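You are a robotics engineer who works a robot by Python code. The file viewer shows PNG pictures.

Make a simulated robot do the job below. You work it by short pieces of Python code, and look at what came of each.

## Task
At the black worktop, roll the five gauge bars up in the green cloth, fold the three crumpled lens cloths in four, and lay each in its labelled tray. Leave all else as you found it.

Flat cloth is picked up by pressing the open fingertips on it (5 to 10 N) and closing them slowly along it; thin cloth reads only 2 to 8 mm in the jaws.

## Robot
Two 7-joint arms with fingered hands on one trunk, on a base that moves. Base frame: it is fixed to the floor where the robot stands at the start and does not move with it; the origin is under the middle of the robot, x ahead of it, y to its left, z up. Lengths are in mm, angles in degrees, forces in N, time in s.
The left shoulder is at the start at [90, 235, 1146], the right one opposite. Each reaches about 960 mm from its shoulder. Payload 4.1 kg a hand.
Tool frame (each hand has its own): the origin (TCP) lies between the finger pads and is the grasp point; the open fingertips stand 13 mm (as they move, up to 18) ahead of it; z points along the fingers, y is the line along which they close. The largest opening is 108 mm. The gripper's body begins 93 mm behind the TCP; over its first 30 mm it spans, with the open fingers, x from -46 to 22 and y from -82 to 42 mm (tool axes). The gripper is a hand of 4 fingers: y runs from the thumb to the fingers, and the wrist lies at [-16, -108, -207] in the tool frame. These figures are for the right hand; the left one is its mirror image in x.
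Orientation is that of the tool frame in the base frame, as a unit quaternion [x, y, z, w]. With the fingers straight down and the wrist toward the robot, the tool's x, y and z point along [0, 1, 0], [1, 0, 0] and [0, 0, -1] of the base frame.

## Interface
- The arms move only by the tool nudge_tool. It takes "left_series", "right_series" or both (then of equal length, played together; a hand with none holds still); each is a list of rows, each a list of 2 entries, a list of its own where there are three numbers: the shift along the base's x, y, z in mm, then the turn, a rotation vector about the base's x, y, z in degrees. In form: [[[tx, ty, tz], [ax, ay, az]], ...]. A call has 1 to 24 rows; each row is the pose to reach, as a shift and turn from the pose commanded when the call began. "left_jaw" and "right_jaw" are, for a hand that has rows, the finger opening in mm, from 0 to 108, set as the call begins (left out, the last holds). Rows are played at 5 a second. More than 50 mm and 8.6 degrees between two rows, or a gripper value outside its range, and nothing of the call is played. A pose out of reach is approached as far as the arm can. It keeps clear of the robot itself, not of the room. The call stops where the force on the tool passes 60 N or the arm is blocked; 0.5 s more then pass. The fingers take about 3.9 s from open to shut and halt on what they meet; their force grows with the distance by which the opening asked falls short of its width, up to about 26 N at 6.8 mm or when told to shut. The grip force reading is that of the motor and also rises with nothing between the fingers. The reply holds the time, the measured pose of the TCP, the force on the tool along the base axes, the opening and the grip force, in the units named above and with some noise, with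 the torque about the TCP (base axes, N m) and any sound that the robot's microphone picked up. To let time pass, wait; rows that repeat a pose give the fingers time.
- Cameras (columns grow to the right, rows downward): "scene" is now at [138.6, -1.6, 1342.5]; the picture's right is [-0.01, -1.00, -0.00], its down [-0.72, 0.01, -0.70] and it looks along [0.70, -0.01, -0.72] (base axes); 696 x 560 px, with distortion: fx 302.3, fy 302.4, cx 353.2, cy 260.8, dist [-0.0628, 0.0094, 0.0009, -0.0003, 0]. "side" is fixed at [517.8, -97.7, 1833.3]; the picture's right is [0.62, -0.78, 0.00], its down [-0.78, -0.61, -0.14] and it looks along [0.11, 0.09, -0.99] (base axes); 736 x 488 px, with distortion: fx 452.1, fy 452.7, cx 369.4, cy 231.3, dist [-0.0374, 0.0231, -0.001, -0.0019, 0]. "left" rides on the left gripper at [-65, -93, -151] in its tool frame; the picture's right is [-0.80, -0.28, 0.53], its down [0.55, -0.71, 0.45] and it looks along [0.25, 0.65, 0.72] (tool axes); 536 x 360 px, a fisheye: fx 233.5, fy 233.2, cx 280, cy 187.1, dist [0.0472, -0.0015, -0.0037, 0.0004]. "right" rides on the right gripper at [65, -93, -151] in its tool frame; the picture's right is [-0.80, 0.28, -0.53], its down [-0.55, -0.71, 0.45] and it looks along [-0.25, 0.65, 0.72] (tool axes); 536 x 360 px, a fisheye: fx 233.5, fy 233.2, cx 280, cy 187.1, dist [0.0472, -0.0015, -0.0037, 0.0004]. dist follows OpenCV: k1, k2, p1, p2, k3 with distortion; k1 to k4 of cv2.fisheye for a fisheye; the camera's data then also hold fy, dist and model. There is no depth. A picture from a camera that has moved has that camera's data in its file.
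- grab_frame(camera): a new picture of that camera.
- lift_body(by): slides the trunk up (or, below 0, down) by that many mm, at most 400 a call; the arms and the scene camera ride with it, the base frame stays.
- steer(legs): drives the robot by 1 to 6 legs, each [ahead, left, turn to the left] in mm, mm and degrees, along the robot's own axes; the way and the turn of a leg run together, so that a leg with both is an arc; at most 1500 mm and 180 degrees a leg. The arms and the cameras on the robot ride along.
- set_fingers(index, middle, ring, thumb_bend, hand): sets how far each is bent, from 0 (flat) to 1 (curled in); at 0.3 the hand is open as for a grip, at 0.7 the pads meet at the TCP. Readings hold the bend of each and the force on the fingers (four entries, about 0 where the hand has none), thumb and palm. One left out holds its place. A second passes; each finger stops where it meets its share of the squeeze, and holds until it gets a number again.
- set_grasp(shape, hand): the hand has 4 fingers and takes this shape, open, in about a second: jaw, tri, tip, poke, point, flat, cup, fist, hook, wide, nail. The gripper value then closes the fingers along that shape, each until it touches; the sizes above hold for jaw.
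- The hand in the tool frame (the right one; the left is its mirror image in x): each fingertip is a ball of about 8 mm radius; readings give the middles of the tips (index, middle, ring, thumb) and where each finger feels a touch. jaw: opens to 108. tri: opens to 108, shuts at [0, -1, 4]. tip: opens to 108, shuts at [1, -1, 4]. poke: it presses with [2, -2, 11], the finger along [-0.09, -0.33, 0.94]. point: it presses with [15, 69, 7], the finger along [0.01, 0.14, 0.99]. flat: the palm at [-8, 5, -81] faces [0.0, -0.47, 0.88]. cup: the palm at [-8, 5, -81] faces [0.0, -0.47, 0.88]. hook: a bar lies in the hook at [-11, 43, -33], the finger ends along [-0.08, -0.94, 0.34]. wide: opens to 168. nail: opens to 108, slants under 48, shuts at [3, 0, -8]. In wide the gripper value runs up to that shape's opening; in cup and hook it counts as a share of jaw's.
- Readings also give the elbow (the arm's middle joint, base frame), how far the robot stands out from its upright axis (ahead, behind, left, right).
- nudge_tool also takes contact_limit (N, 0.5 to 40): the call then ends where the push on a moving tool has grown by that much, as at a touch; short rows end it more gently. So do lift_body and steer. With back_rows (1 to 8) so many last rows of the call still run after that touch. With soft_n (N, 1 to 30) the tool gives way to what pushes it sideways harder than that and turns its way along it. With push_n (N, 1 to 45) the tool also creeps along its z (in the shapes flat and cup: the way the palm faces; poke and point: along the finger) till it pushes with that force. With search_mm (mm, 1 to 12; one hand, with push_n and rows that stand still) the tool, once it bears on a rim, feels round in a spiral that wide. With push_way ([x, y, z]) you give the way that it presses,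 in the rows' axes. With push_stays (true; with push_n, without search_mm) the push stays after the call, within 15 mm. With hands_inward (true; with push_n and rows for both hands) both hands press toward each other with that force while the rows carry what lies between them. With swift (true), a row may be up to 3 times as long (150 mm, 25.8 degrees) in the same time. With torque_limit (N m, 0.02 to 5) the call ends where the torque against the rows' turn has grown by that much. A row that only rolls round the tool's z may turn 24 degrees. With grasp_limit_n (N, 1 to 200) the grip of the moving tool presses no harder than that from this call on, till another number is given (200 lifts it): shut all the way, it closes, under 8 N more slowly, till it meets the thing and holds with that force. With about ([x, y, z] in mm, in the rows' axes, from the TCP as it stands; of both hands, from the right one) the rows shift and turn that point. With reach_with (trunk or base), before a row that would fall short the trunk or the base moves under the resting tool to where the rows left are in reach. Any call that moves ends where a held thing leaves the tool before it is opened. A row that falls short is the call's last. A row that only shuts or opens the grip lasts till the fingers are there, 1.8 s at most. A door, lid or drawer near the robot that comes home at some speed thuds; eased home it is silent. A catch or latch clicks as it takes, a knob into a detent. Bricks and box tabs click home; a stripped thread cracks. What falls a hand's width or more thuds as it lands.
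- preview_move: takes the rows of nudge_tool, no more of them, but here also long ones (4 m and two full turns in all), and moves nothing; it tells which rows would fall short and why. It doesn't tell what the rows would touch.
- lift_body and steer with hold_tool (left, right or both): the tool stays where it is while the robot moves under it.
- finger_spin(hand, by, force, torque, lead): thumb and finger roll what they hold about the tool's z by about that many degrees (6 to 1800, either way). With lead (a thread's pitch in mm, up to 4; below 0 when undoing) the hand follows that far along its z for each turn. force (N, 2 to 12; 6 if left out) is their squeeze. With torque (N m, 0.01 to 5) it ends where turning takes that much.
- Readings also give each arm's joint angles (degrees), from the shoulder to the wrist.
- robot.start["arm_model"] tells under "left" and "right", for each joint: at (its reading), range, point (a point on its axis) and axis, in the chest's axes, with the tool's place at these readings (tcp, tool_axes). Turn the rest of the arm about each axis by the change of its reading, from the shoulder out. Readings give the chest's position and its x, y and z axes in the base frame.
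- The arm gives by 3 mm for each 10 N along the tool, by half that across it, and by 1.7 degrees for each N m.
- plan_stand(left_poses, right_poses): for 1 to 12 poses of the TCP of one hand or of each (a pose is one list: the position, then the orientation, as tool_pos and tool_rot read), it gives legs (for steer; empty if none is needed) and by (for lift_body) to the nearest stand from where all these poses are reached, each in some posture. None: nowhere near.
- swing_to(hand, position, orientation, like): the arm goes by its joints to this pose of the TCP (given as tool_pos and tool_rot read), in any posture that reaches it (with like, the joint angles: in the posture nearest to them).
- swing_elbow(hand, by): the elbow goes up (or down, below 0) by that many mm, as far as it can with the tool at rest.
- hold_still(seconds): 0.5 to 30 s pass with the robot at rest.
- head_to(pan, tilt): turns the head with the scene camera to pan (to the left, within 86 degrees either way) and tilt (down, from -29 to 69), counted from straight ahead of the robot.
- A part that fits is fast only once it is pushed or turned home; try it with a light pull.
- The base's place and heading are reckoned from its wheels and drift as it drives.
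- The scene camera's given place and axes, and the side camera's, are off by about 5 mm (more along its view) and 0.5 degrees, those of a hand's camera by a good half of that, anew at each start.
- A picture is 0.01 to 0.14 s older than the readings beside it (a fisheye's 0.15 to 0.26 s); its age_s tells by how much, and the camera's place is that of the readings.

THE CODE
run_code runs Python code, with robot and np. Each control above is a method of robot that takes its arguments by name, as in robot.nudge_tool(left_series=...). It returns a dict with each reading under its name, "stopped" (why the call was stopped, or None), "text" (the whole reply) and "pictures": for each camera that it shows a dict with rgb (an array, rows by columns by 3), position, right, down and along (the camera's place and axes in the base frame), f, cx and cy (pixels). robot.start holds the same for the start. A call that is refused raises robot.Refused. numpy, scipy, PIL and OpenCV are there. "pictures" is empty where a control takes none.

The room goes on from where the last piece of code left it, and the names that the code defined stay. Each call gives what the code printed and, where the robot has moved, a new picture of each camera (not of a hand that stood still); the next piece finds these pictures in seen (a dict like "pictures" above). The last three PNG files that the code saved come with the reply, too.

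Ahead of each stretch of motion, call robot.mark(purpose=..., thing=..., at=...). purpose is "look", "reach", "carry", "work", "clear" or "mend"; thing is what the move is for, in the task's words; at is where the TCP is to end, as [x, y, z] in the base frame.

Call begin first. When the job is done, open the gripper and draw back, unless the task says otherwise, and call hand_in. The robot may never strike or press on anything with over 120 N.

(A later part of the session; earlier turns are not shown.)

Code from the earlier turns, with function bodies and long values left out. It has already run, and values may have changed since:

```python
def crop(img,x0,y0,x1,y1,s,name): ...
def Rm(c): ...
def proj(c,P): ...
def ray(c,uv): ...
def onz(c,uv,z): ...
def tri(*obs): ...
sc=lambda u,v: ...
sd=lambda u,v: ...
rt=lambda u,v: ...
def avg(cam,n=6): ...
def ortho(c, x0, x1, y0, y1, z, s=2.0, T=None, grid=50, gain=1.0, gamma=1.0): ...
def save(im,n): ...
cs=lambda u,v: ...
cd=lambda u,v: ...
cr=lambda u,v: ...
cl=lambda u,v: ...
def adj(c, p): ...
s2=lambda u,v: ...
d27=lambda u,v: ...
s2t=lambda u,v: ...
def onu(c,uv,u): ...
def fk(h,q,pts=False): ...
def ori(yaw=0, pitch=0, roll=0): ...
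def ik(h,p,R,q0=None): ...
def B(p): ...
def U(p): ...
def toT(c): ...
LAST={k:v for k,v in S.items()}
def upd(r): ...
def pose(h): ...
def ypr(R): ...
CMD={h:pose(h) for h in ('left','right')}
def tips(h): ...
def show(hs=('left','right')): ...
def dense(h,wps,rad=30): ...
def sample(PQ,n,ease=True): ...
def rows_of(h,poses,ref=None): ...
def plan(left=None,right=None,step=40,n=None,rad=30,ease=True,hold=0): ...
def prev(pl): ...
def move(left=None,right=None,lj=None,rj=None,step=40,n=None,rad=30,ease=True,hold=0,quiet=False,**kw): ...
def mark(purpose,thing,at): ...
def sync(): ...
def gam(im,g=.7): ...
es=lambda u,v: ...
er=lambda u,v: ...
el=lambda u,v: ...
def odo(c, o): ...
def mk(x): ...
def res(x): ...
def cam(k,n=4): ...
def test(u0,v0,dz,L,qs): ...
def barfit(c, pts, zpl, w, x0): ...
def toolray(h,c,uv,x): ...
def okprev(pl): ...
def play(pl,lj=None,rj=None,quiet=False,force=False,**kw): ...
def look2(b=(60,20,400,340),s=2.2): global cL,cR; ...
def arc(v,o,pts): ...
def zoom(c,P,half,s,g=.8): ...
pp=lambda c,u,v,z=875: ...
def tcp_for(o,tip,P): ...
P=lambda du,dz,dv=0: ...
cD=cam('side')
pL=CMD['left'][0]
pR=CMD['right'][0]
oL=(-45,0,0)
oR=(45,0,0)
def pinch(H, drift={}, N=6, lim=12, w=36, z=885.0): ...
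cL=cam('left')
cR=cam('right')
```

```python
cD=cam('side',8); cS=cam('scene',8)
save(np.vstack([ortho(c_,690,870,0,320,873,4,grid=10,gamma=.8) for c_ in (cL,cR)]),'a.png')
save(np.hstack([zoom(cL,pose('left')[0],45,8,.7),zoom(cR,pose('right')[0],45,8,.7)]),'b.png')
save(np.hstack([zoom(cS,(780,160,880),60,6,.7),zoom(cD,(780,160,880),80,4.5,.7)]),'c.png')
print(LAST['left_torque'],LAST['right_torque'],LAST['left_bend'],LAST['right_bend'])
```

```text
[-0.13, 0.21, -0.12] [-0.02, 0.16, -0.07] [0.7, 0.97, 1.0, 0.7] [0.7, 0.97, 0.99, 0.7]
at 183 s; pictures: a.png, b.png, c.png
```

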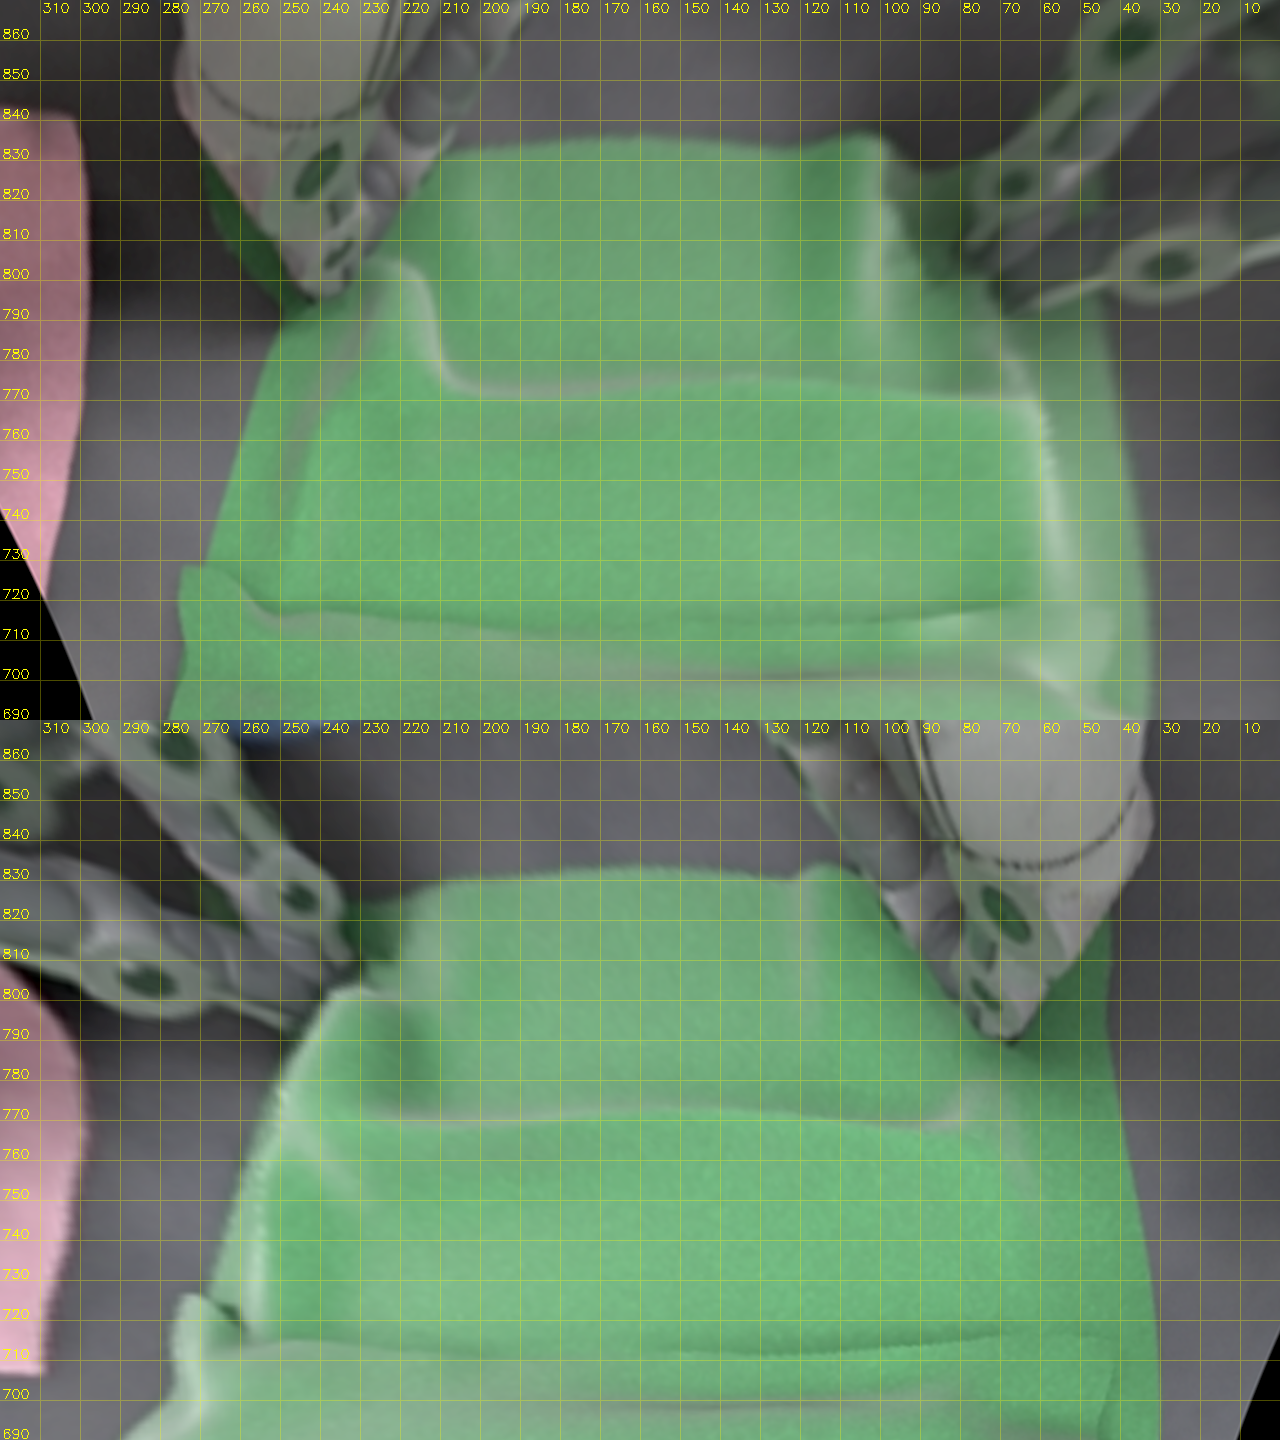

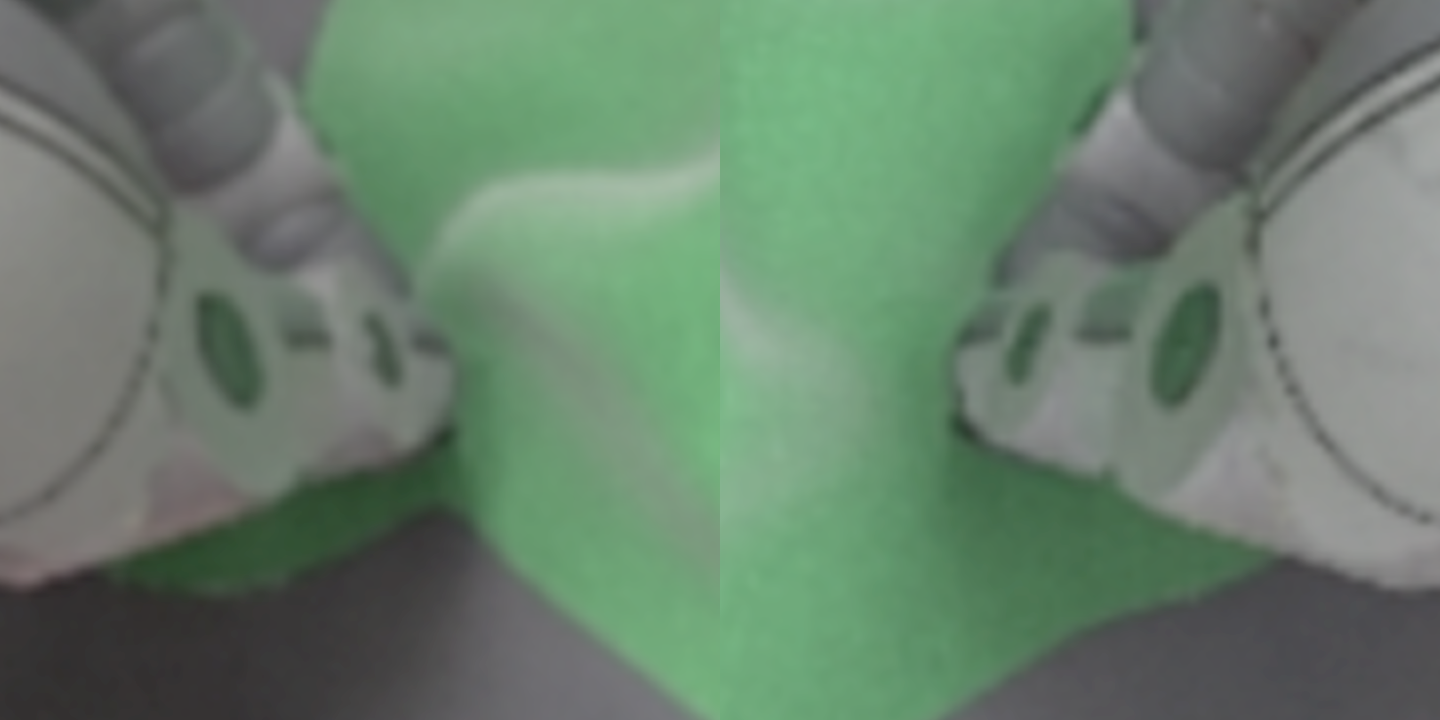

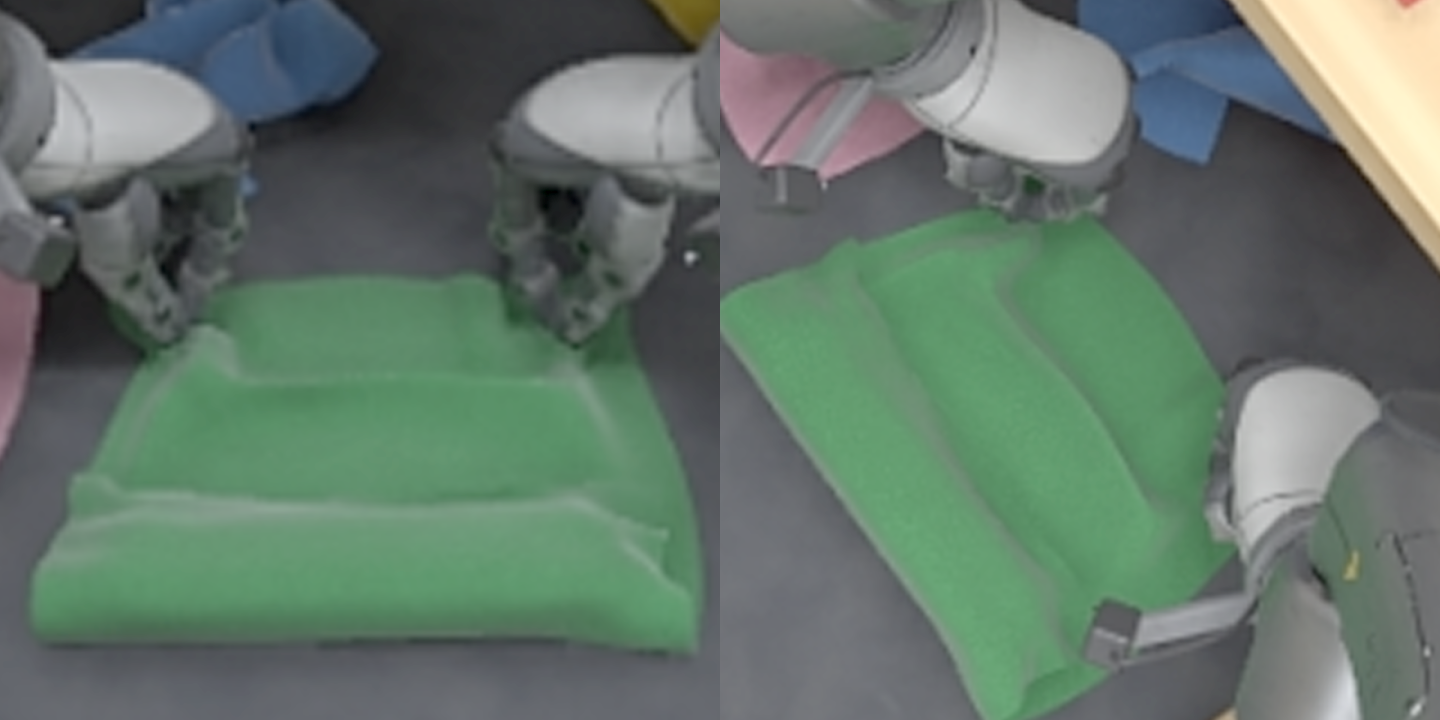

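```python
def pinch(H,drift={},N=8,lim=12,w=44,z=885.0,sink=3.5):
    move(**{h:[((p[0],p[1],z),CMD[h][1])] for h,p in H.items()},n=3,quiet=True)
    play({h:[CMD[h]]*4 for h in H},push_n=N,quiet=True)
    print({h:(LAST[h+'_contact_force'][2],pose(h)[0][2]) for h in H})
    nc=max(2,int(round(w/5.5))); pl={}
    for h in H:
        p,R=CMD[h]; d=np.r_[drift.get(h,(0,0)),-sink]; pl[h]=[(p+d*min(1,(i+1)/nc),R) for i in range(nc+4)]
    r=play(pl,lj=0 if 'left' in H else None,rj=0 if 'right' in H else None,push_n=N,grasp_limit_n=lim)
    for h in H: print(h,np.array(LAST[h+'_fingertips'])[[0,3]].ravel())
    return r
mark('mend','green cloth',(794,78,884))
move(left=[((801,236,896),oL),((800,230,896),oL)],right=[((799,70,896),oR),((799,72,896),oR)],n=8,rad=0,ease=False,lj=44,rj=44,quiet=True)
pinch({'left':(800,230),'right':(799,72)},{'left':(-4,-3),'right':(-5,4)})
cL=cam('left'); cR=cam('right')
save(np.hstack([zoom(cL,pose('right')[0],45,8,.7),zoom(cR,pose('left')[0],45,8,.7)]),'a.png')
```

```text
{'left': (7.0, np.float64(882.7)), 'right': (6.4, np.float64(883.5))}
left joints allow a turn about the tool's z of: [90.0, -180.0]|right joints allow a turn about the tool's z of: [360.0, -80.0]
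left p [797.6 228.1 881.9] ypr [-44.9  -0.1   0.2] F [2.4 6.  8.5] w 8.0 g 12.3 ff [2.4, 0.0, 0.1, 0.0, 0.0, 0.0] q [ 110   26 -140   83 -130   -3  -94] elb [ 585.  407. 1380.]
right p [796.   74.5 883.9] ypr [45.1 -0.  -0.3] F [ 4.2 -2.1  8.1] w 0.0 g 11.8 ff [1.3, 0.0, 0.1, 0.1, 0.9, 0.1] q [ 109   32 -140   86 -134   -3  -94] elb [ 585. -102. 1383.]
left [-1.  10.   3.  -1.8 -3.8  2.2]
right [ 2.3  7.5  5.5  2.  -5.1  4.1]
at 193 s; pictures: scene, right, left, side, a.png
```

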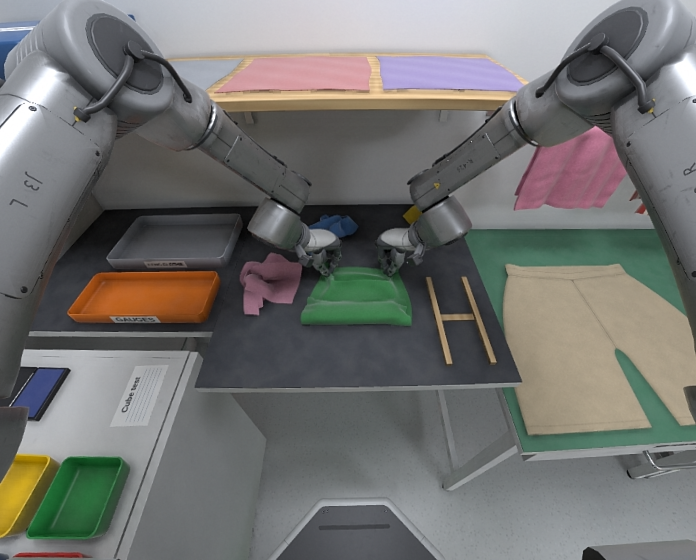

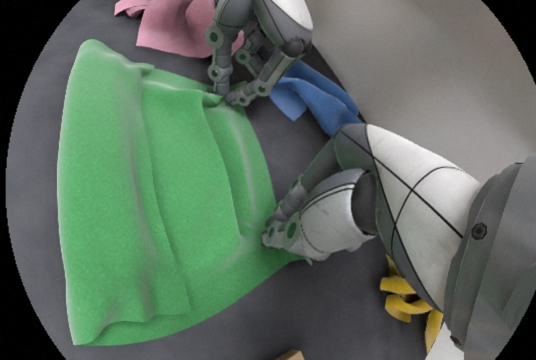

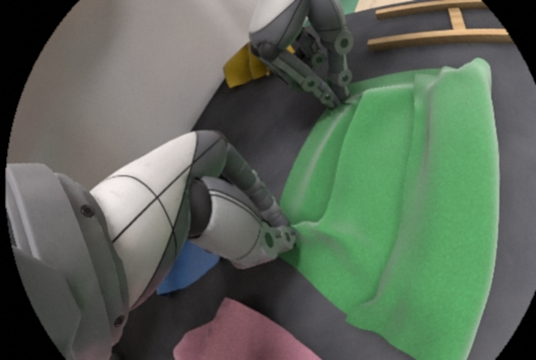

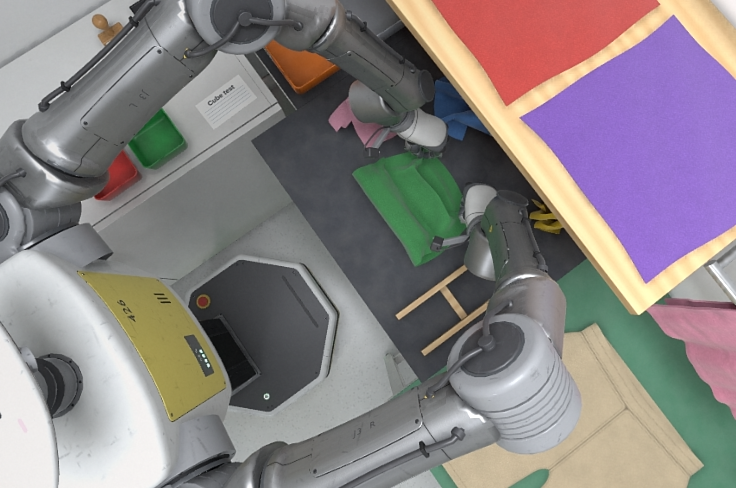

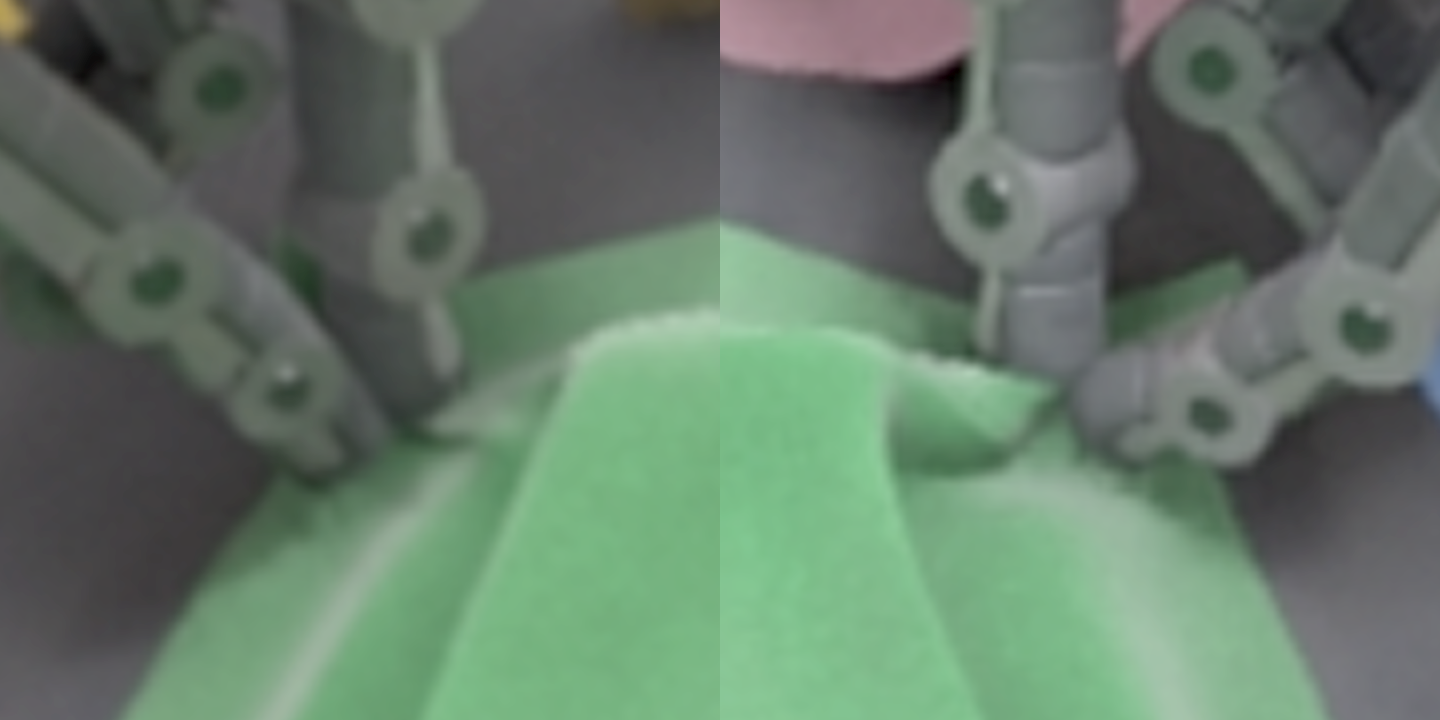

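```python
mark('work','green cloth',(622,74,890))
r=move(left=[((792,228,908),oL)],right=[((790,74,908),oR)],n=5)
sync()
for h in ('left','right'): print(np.array(LAST[h+'_fingertips'])[[0,3]].ravel())
cL=cam('left'); cR=cam('right')
save(np.hstack([zoom(cL,pose('right')[0],45,8,.7),zoom(cR,pose('left')[0],45,8,.7)]),'a.png')
```

```text
left joints allow a turn about the tool's z of: [90.0, -200.0]|right joints allow a turn about the tool's z of: [360.0, -90.0]
left p [790.3 227.1 904.5] ypr [-44.9   0.1  -0.1] F [-1.5  0.6  0.7] w 7.1 g 11.8 ff [0.0, 0.0, 0.1, 0.0, 0.0, 0.0] q [ 114   27 -142   86 -129   -3  -93] elb [ 578.  404. 1403.]
right p [788.5  75.3 904.2] ypr [45.1  0.1 -0.1] F [ 0.  -0.1 -1.8] w 0.0 g 12.1 ff [0.0, 0.0, 0.1, 0.0, 0.0, 0.0] q [ 112   32 -141   89 -133   -3  -94] elb [ 578. -102. 1403.]
[-1.  10.   3.  -1.8 -3.8  2.2]
[ 3.3  6.7  4.8  1.5 -3.8  4.3]
at 194 s; pictures: scene, right, left, side, a.png
```

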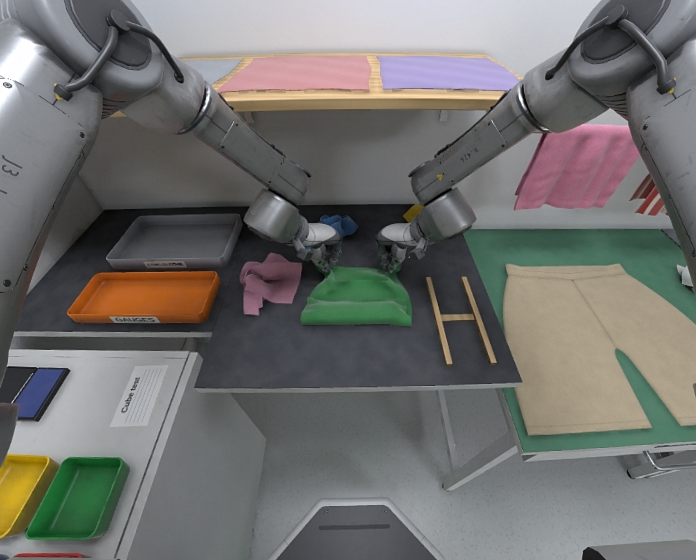

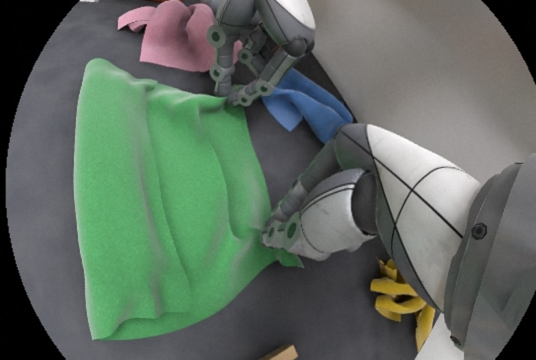

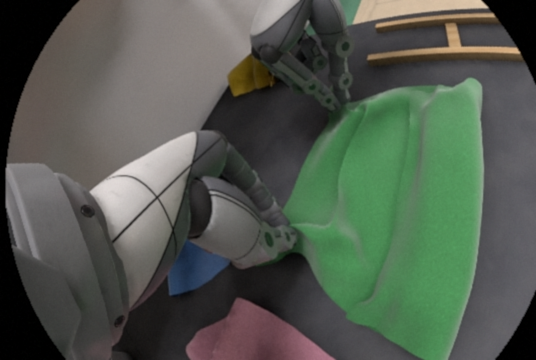

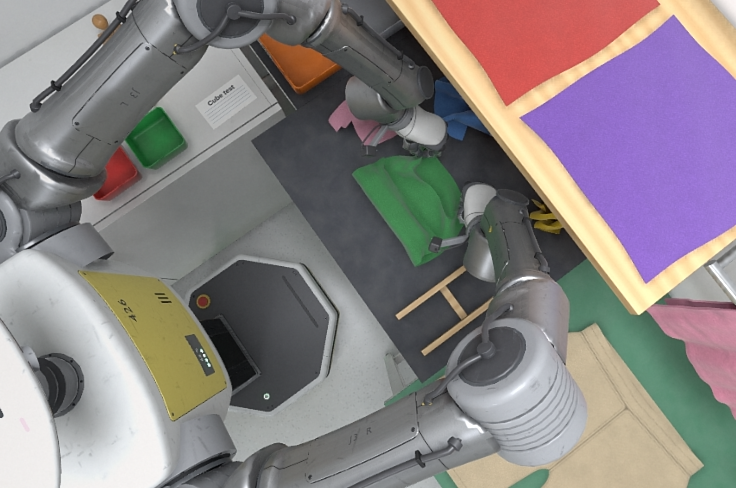

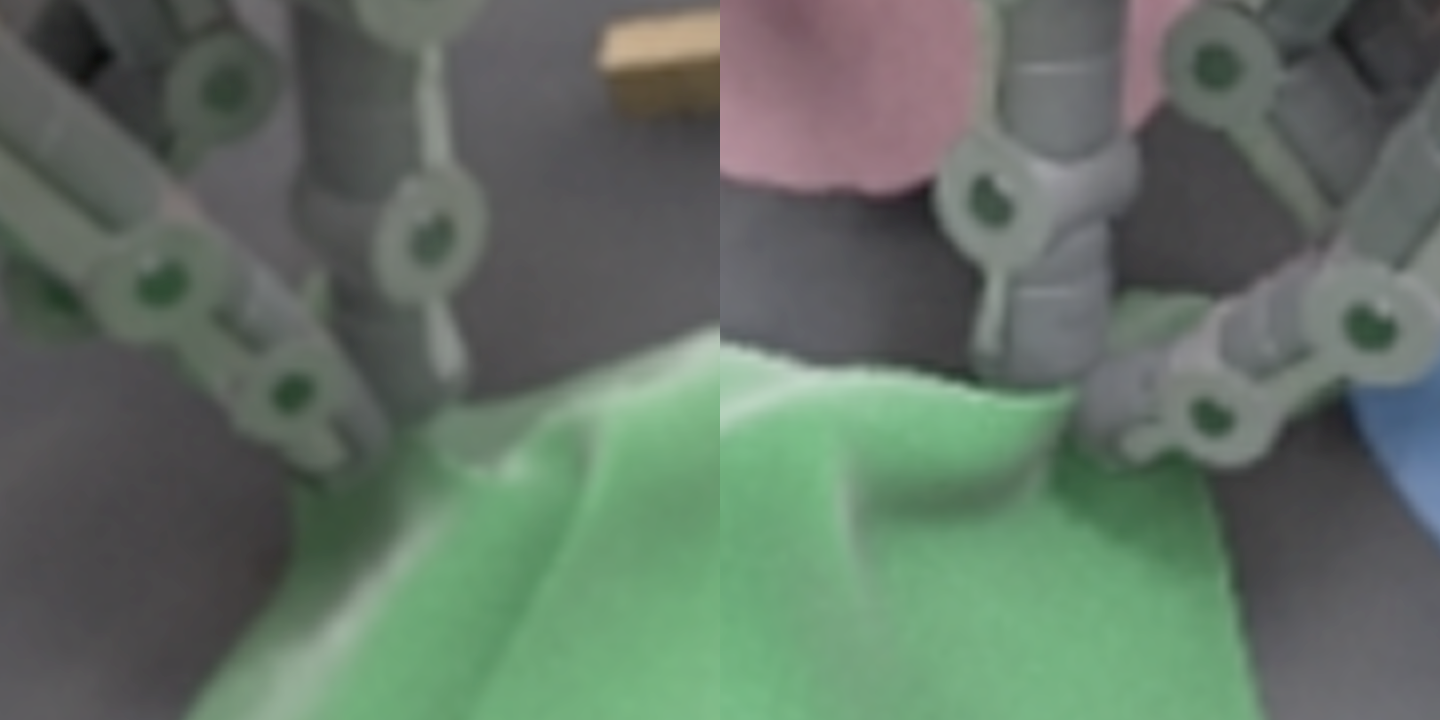

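```python
pts=[(765,940),(730,962),(695,966),(660,950),(640,930)]
r=move(left=[((u,230,z),oL) for u,z in pts],right=[((u,74,z),oR) for u,z in pts],n=14,rad=8)
cL=cam('left'); cR=cam('right'); cS=cam('scene')
save(np.hstack([zoom(cL,(670,160,900),120,3,.8),zoom(cR,(670,160,900),120,3,.8)]),'a.png')
save(zoom(cS,(670,160,890),70,8,.7),'b.png')
```

```text
left joints allow a turn about the tool's z of: [110.0, -330.0]|right joints allow a turn about the tool's z of: [330.0, -100.0]
left p [640.1 230.1 929.9] ypr [-45.4   0.1   0. ] F [-1.   0.2  1.8] w 7.1 g 12.0 ff [0.0, 0.1, 0.1, 0.0, 0.0, 0.1] q [ 108   46 -120  119 -139   28  -96] elb [ 555.  526. 1400.]
right p [639.1  74.  930.4] ypr [44.6 -0.1  0.6] F [1.6 0.5 0.4] w 0.0 g 12.3 ff [0.0, 0.0, 0.1, 0.0, 0.0, 0.0] q [ 108   51 -122  121 -141   26  -97] elb [ 545. -219. 1403.]
at 198 s; pictures: scene, right, left, side, a.png, b.png
```

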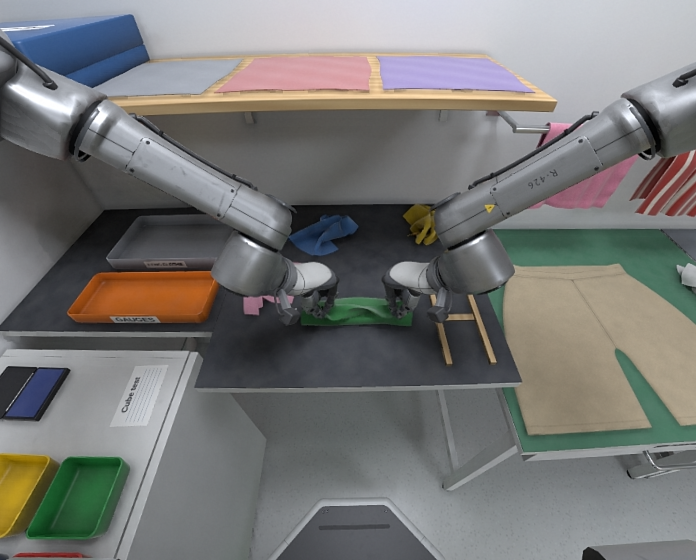

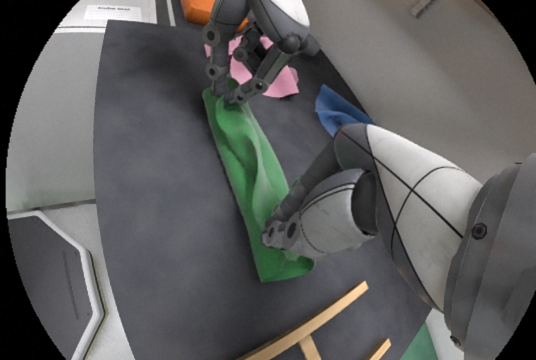

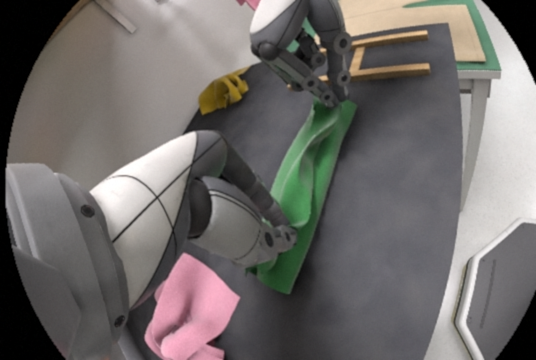

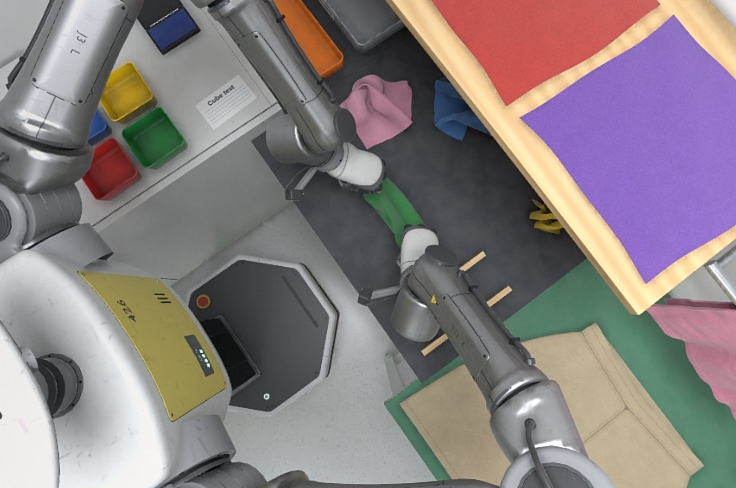

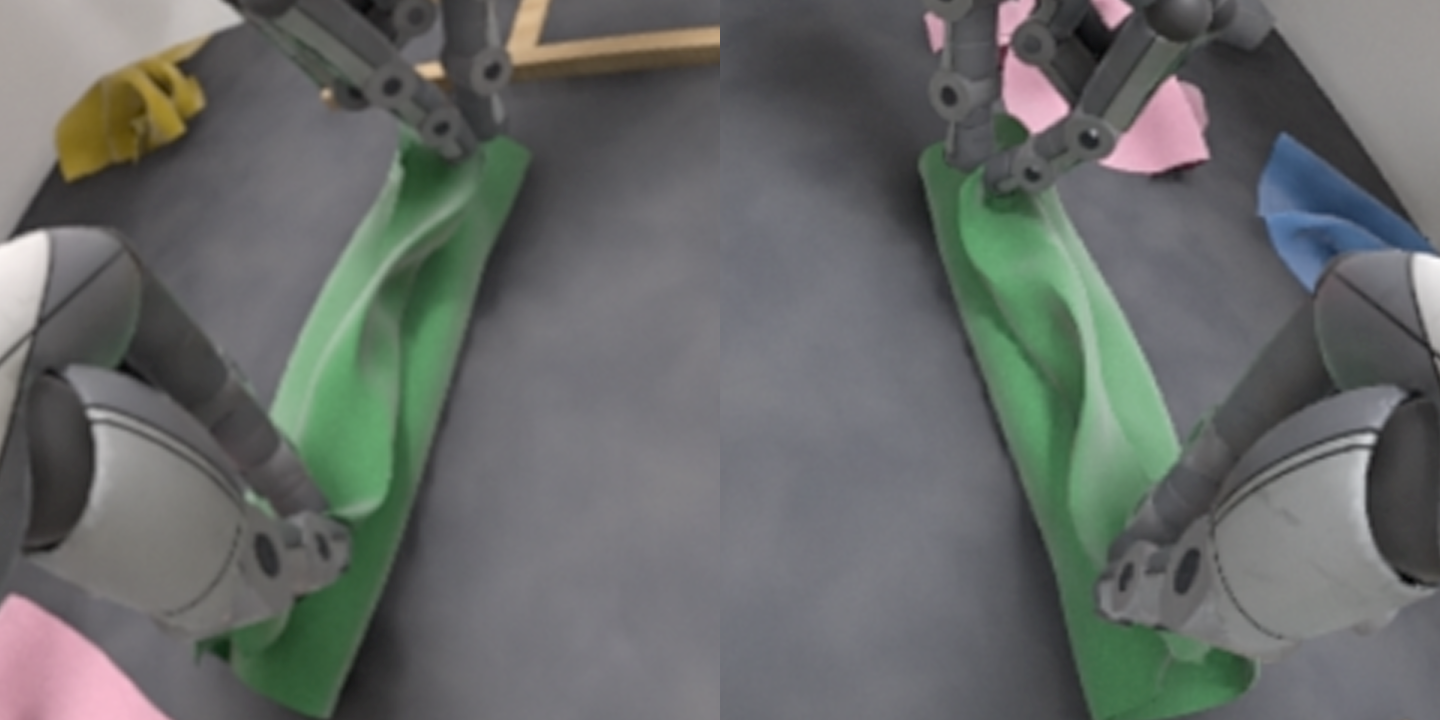

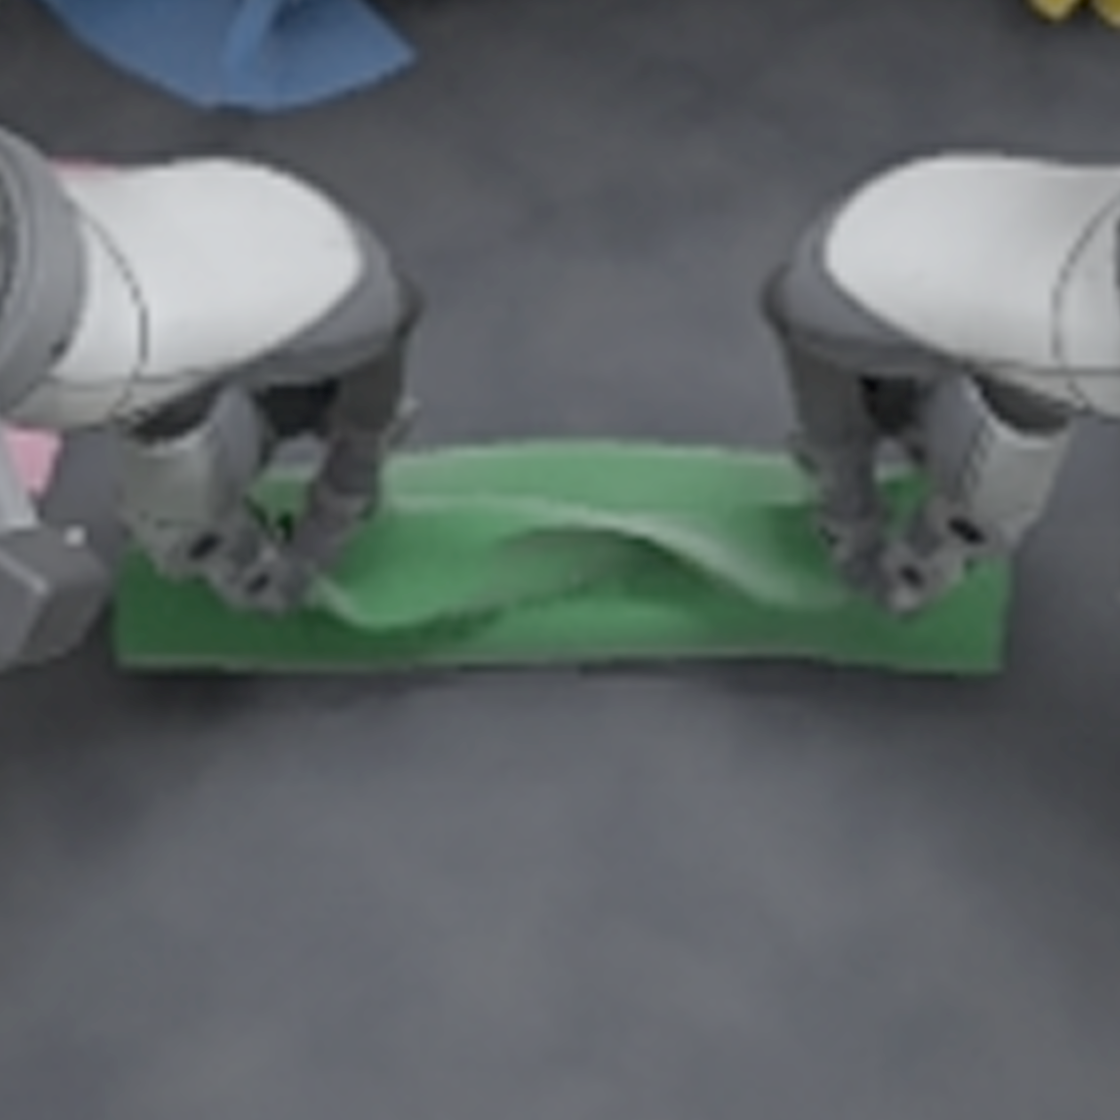

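```python
r=move(left=[((624,236,915),oL),((612,239,896),oL)],right=[((624,70,915),oR),((612,69,896),oR)],n=8,rad=6)
def look3(P=(660,160,890),half=120,s=3):
    global cL,cR,cS
    cL=cam('left'); cR=cam('right'); cS=cam('scene')
    save(np.hstack([zoom(cL,P,half,s,.8),zoom(cR,P,half,s,.8)]),'a.png')
    save(zoom(cS,P,70,8,.7),'b.png')
look3()
```

```text
left joints allow a turn about the tool's z of: [110.0, -360.0]|right joints allow a turn about the tool's z of: [340.0, -100.0]
left p [611.6 239.1 895.9] ypr [-45.4   0.1   0. ] F [0.  1.  2.6] w 7.1 g 12.2 ff [0.0, 0.0, 0.0, 0.0, 0.0, 0.0] q [ 100   47 -116  124 -146   35  -94] elb [ 562.  549. 1356.]
right p [611.7  69.  896.1] ypr [44.6 -0.1  0.6] F [1.5 1.6 0.1] w 0.0 g 11.8 ff [0.1, 0.0, 0.1, 0.1, 0.0, 0.0] q [  98   53 -116  125 -146   33  -98] elb [ 548. -247. 1351.]
at 200 s; pictures: scene, right, left, side, a.png, b.png
```

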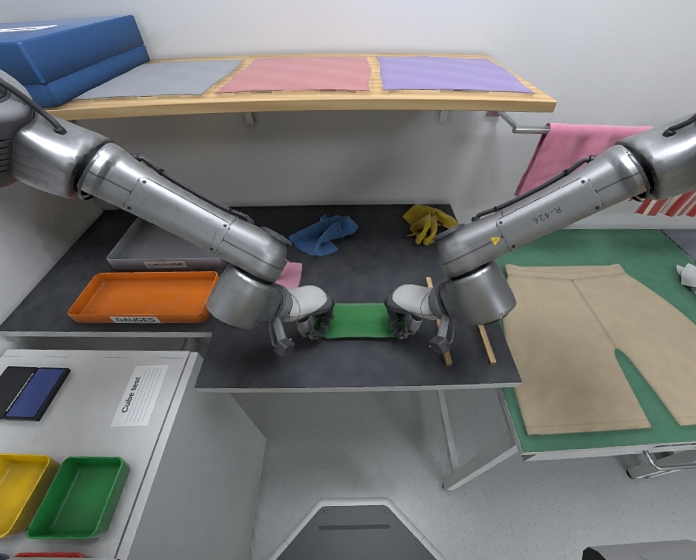

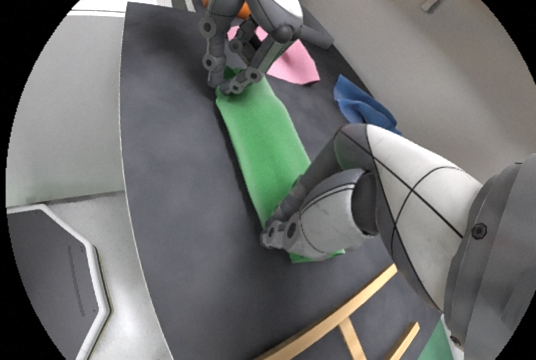

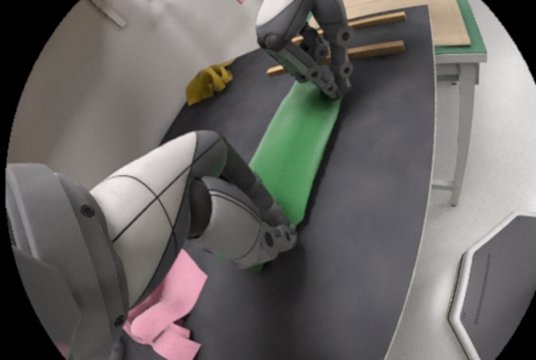

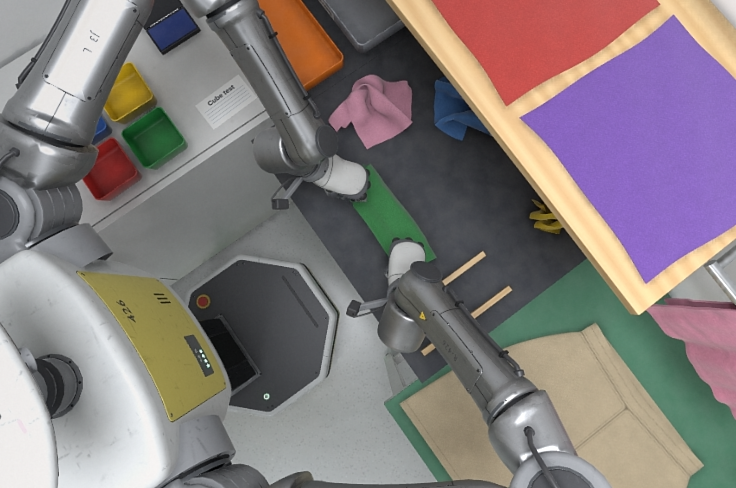

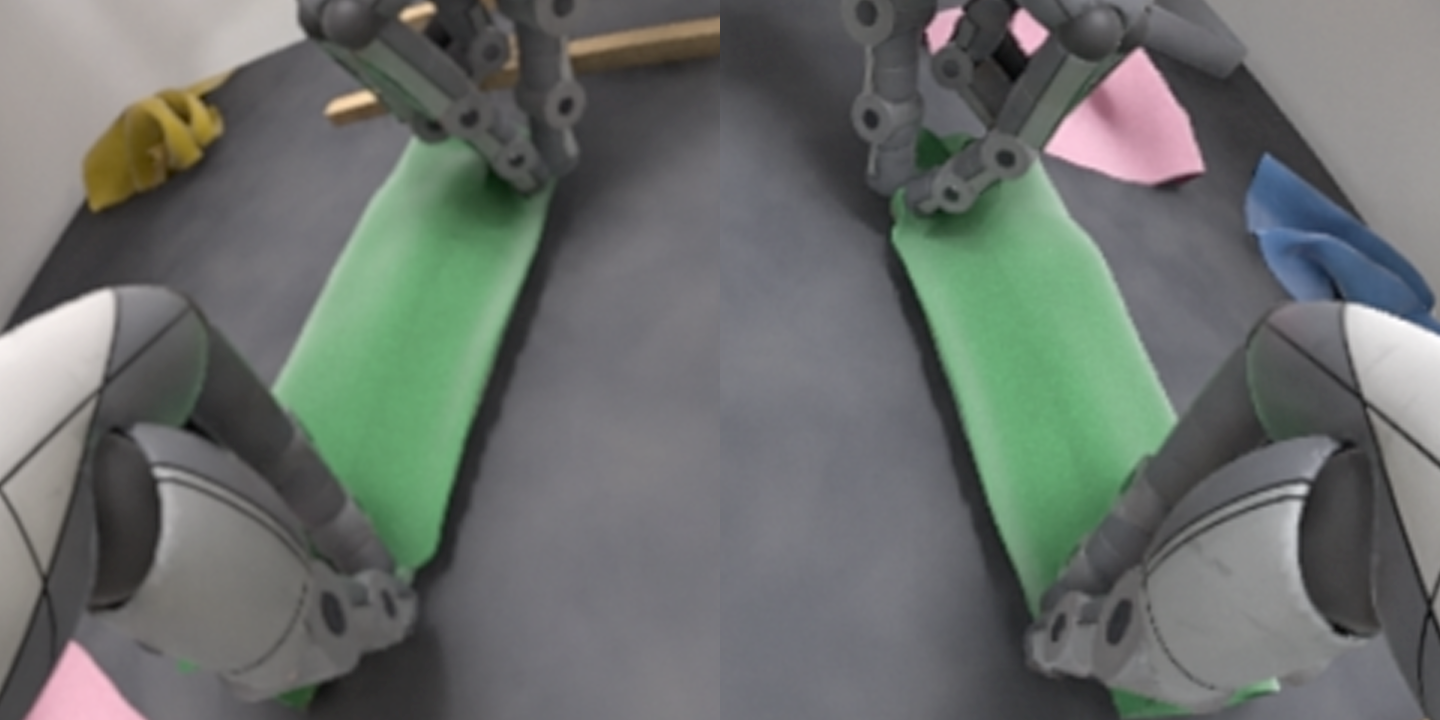

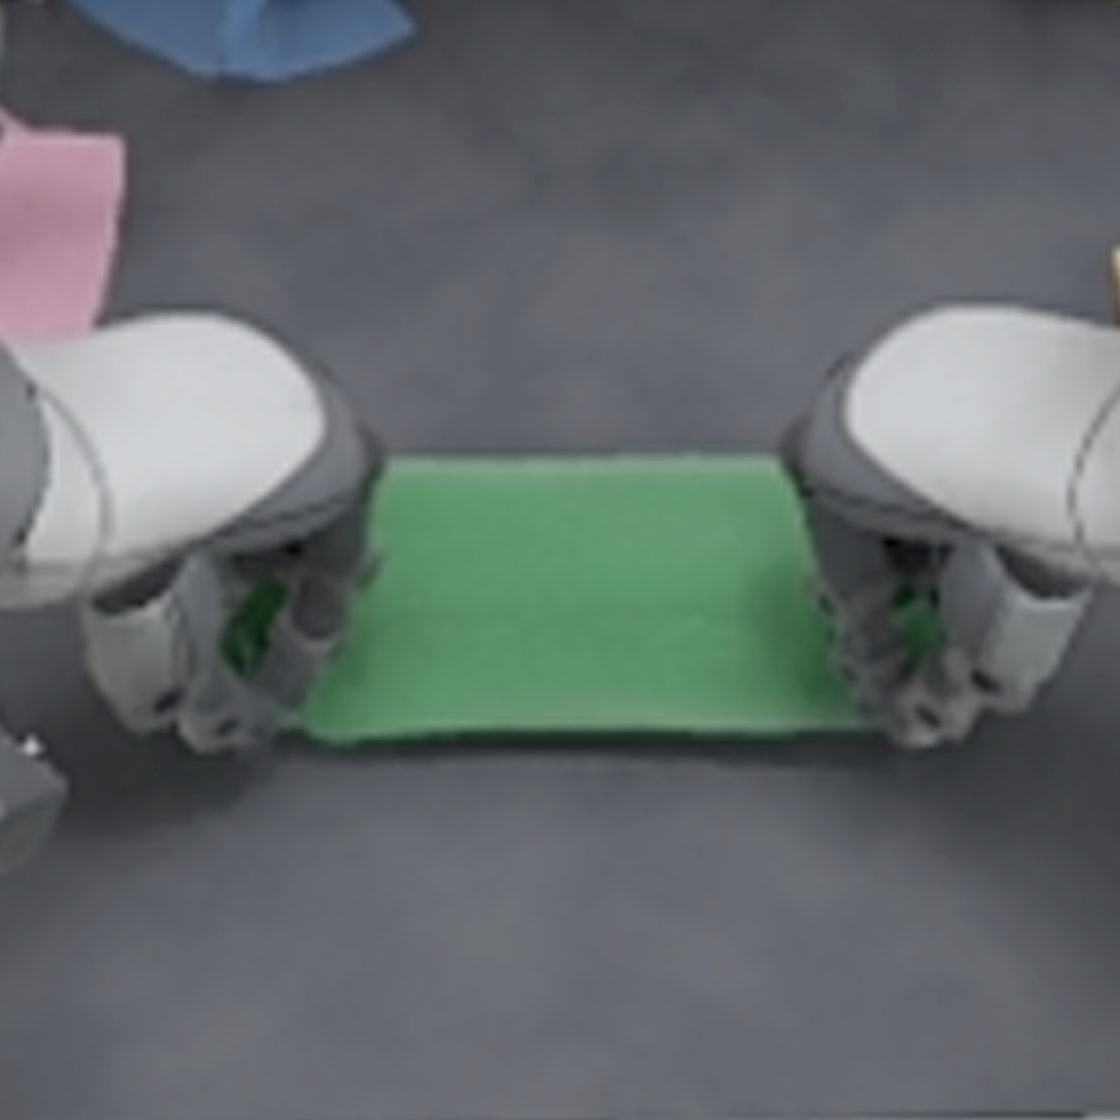

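```python
move(left=[((613,239,887),oL)],right=[((613,69,887),oR)],n=3,quiet=True)
mark('clear','green cloth',(600,66,935))
move(left=[((609,241,889),oL)],right=[((609,67,889),oR)],n=4,lj=24,rj=24,ease=False,quiet=True)
move(left=[((604,243,915),oL),((610,240,945),(-30,0,0))],right=[((604,65,915),oR),((610,70,945),(30,0,0))],n=6,rad=8)
look3()
cD=cam('side')
save(np.vstack([ortho(c_,570,720,10,310,885,4.5,grid=10,gamma=.8) for c_ in (cL,cD)]),'c.png')
```

```text
left joints allow a turn about the tool's z of: [130.0, -310.0]|right joints allow a turn about the tool's z of: [320.0, -120.0]
left p [610.2 240.1 945. ] ypr [-30.2  -0.3  -0.1] F [-1.3  1.3 -0.6] w 24.8 g 0.0 ff [0.0, 0.0, 0.0, 0.1, 0.0, 0.0] q [ 104   49 -111  129 -139   48  -84] elb [ 553.  548. 1384.]
right p [610.   69.9 944.8] ypr [29.8  0.1  0.5] F [-0.8  0.8 -0.7] w 25.5 g 0.1 ff [0.0, 0.0, 0.0, 0.0, 0.0, 0.0] q [ 102   55 -111  130 -138   47  -89] elb [ 540. -248. 1375.]
at 204 s; pictures: scene, right, left, side, a.png, b.png, c.png
```

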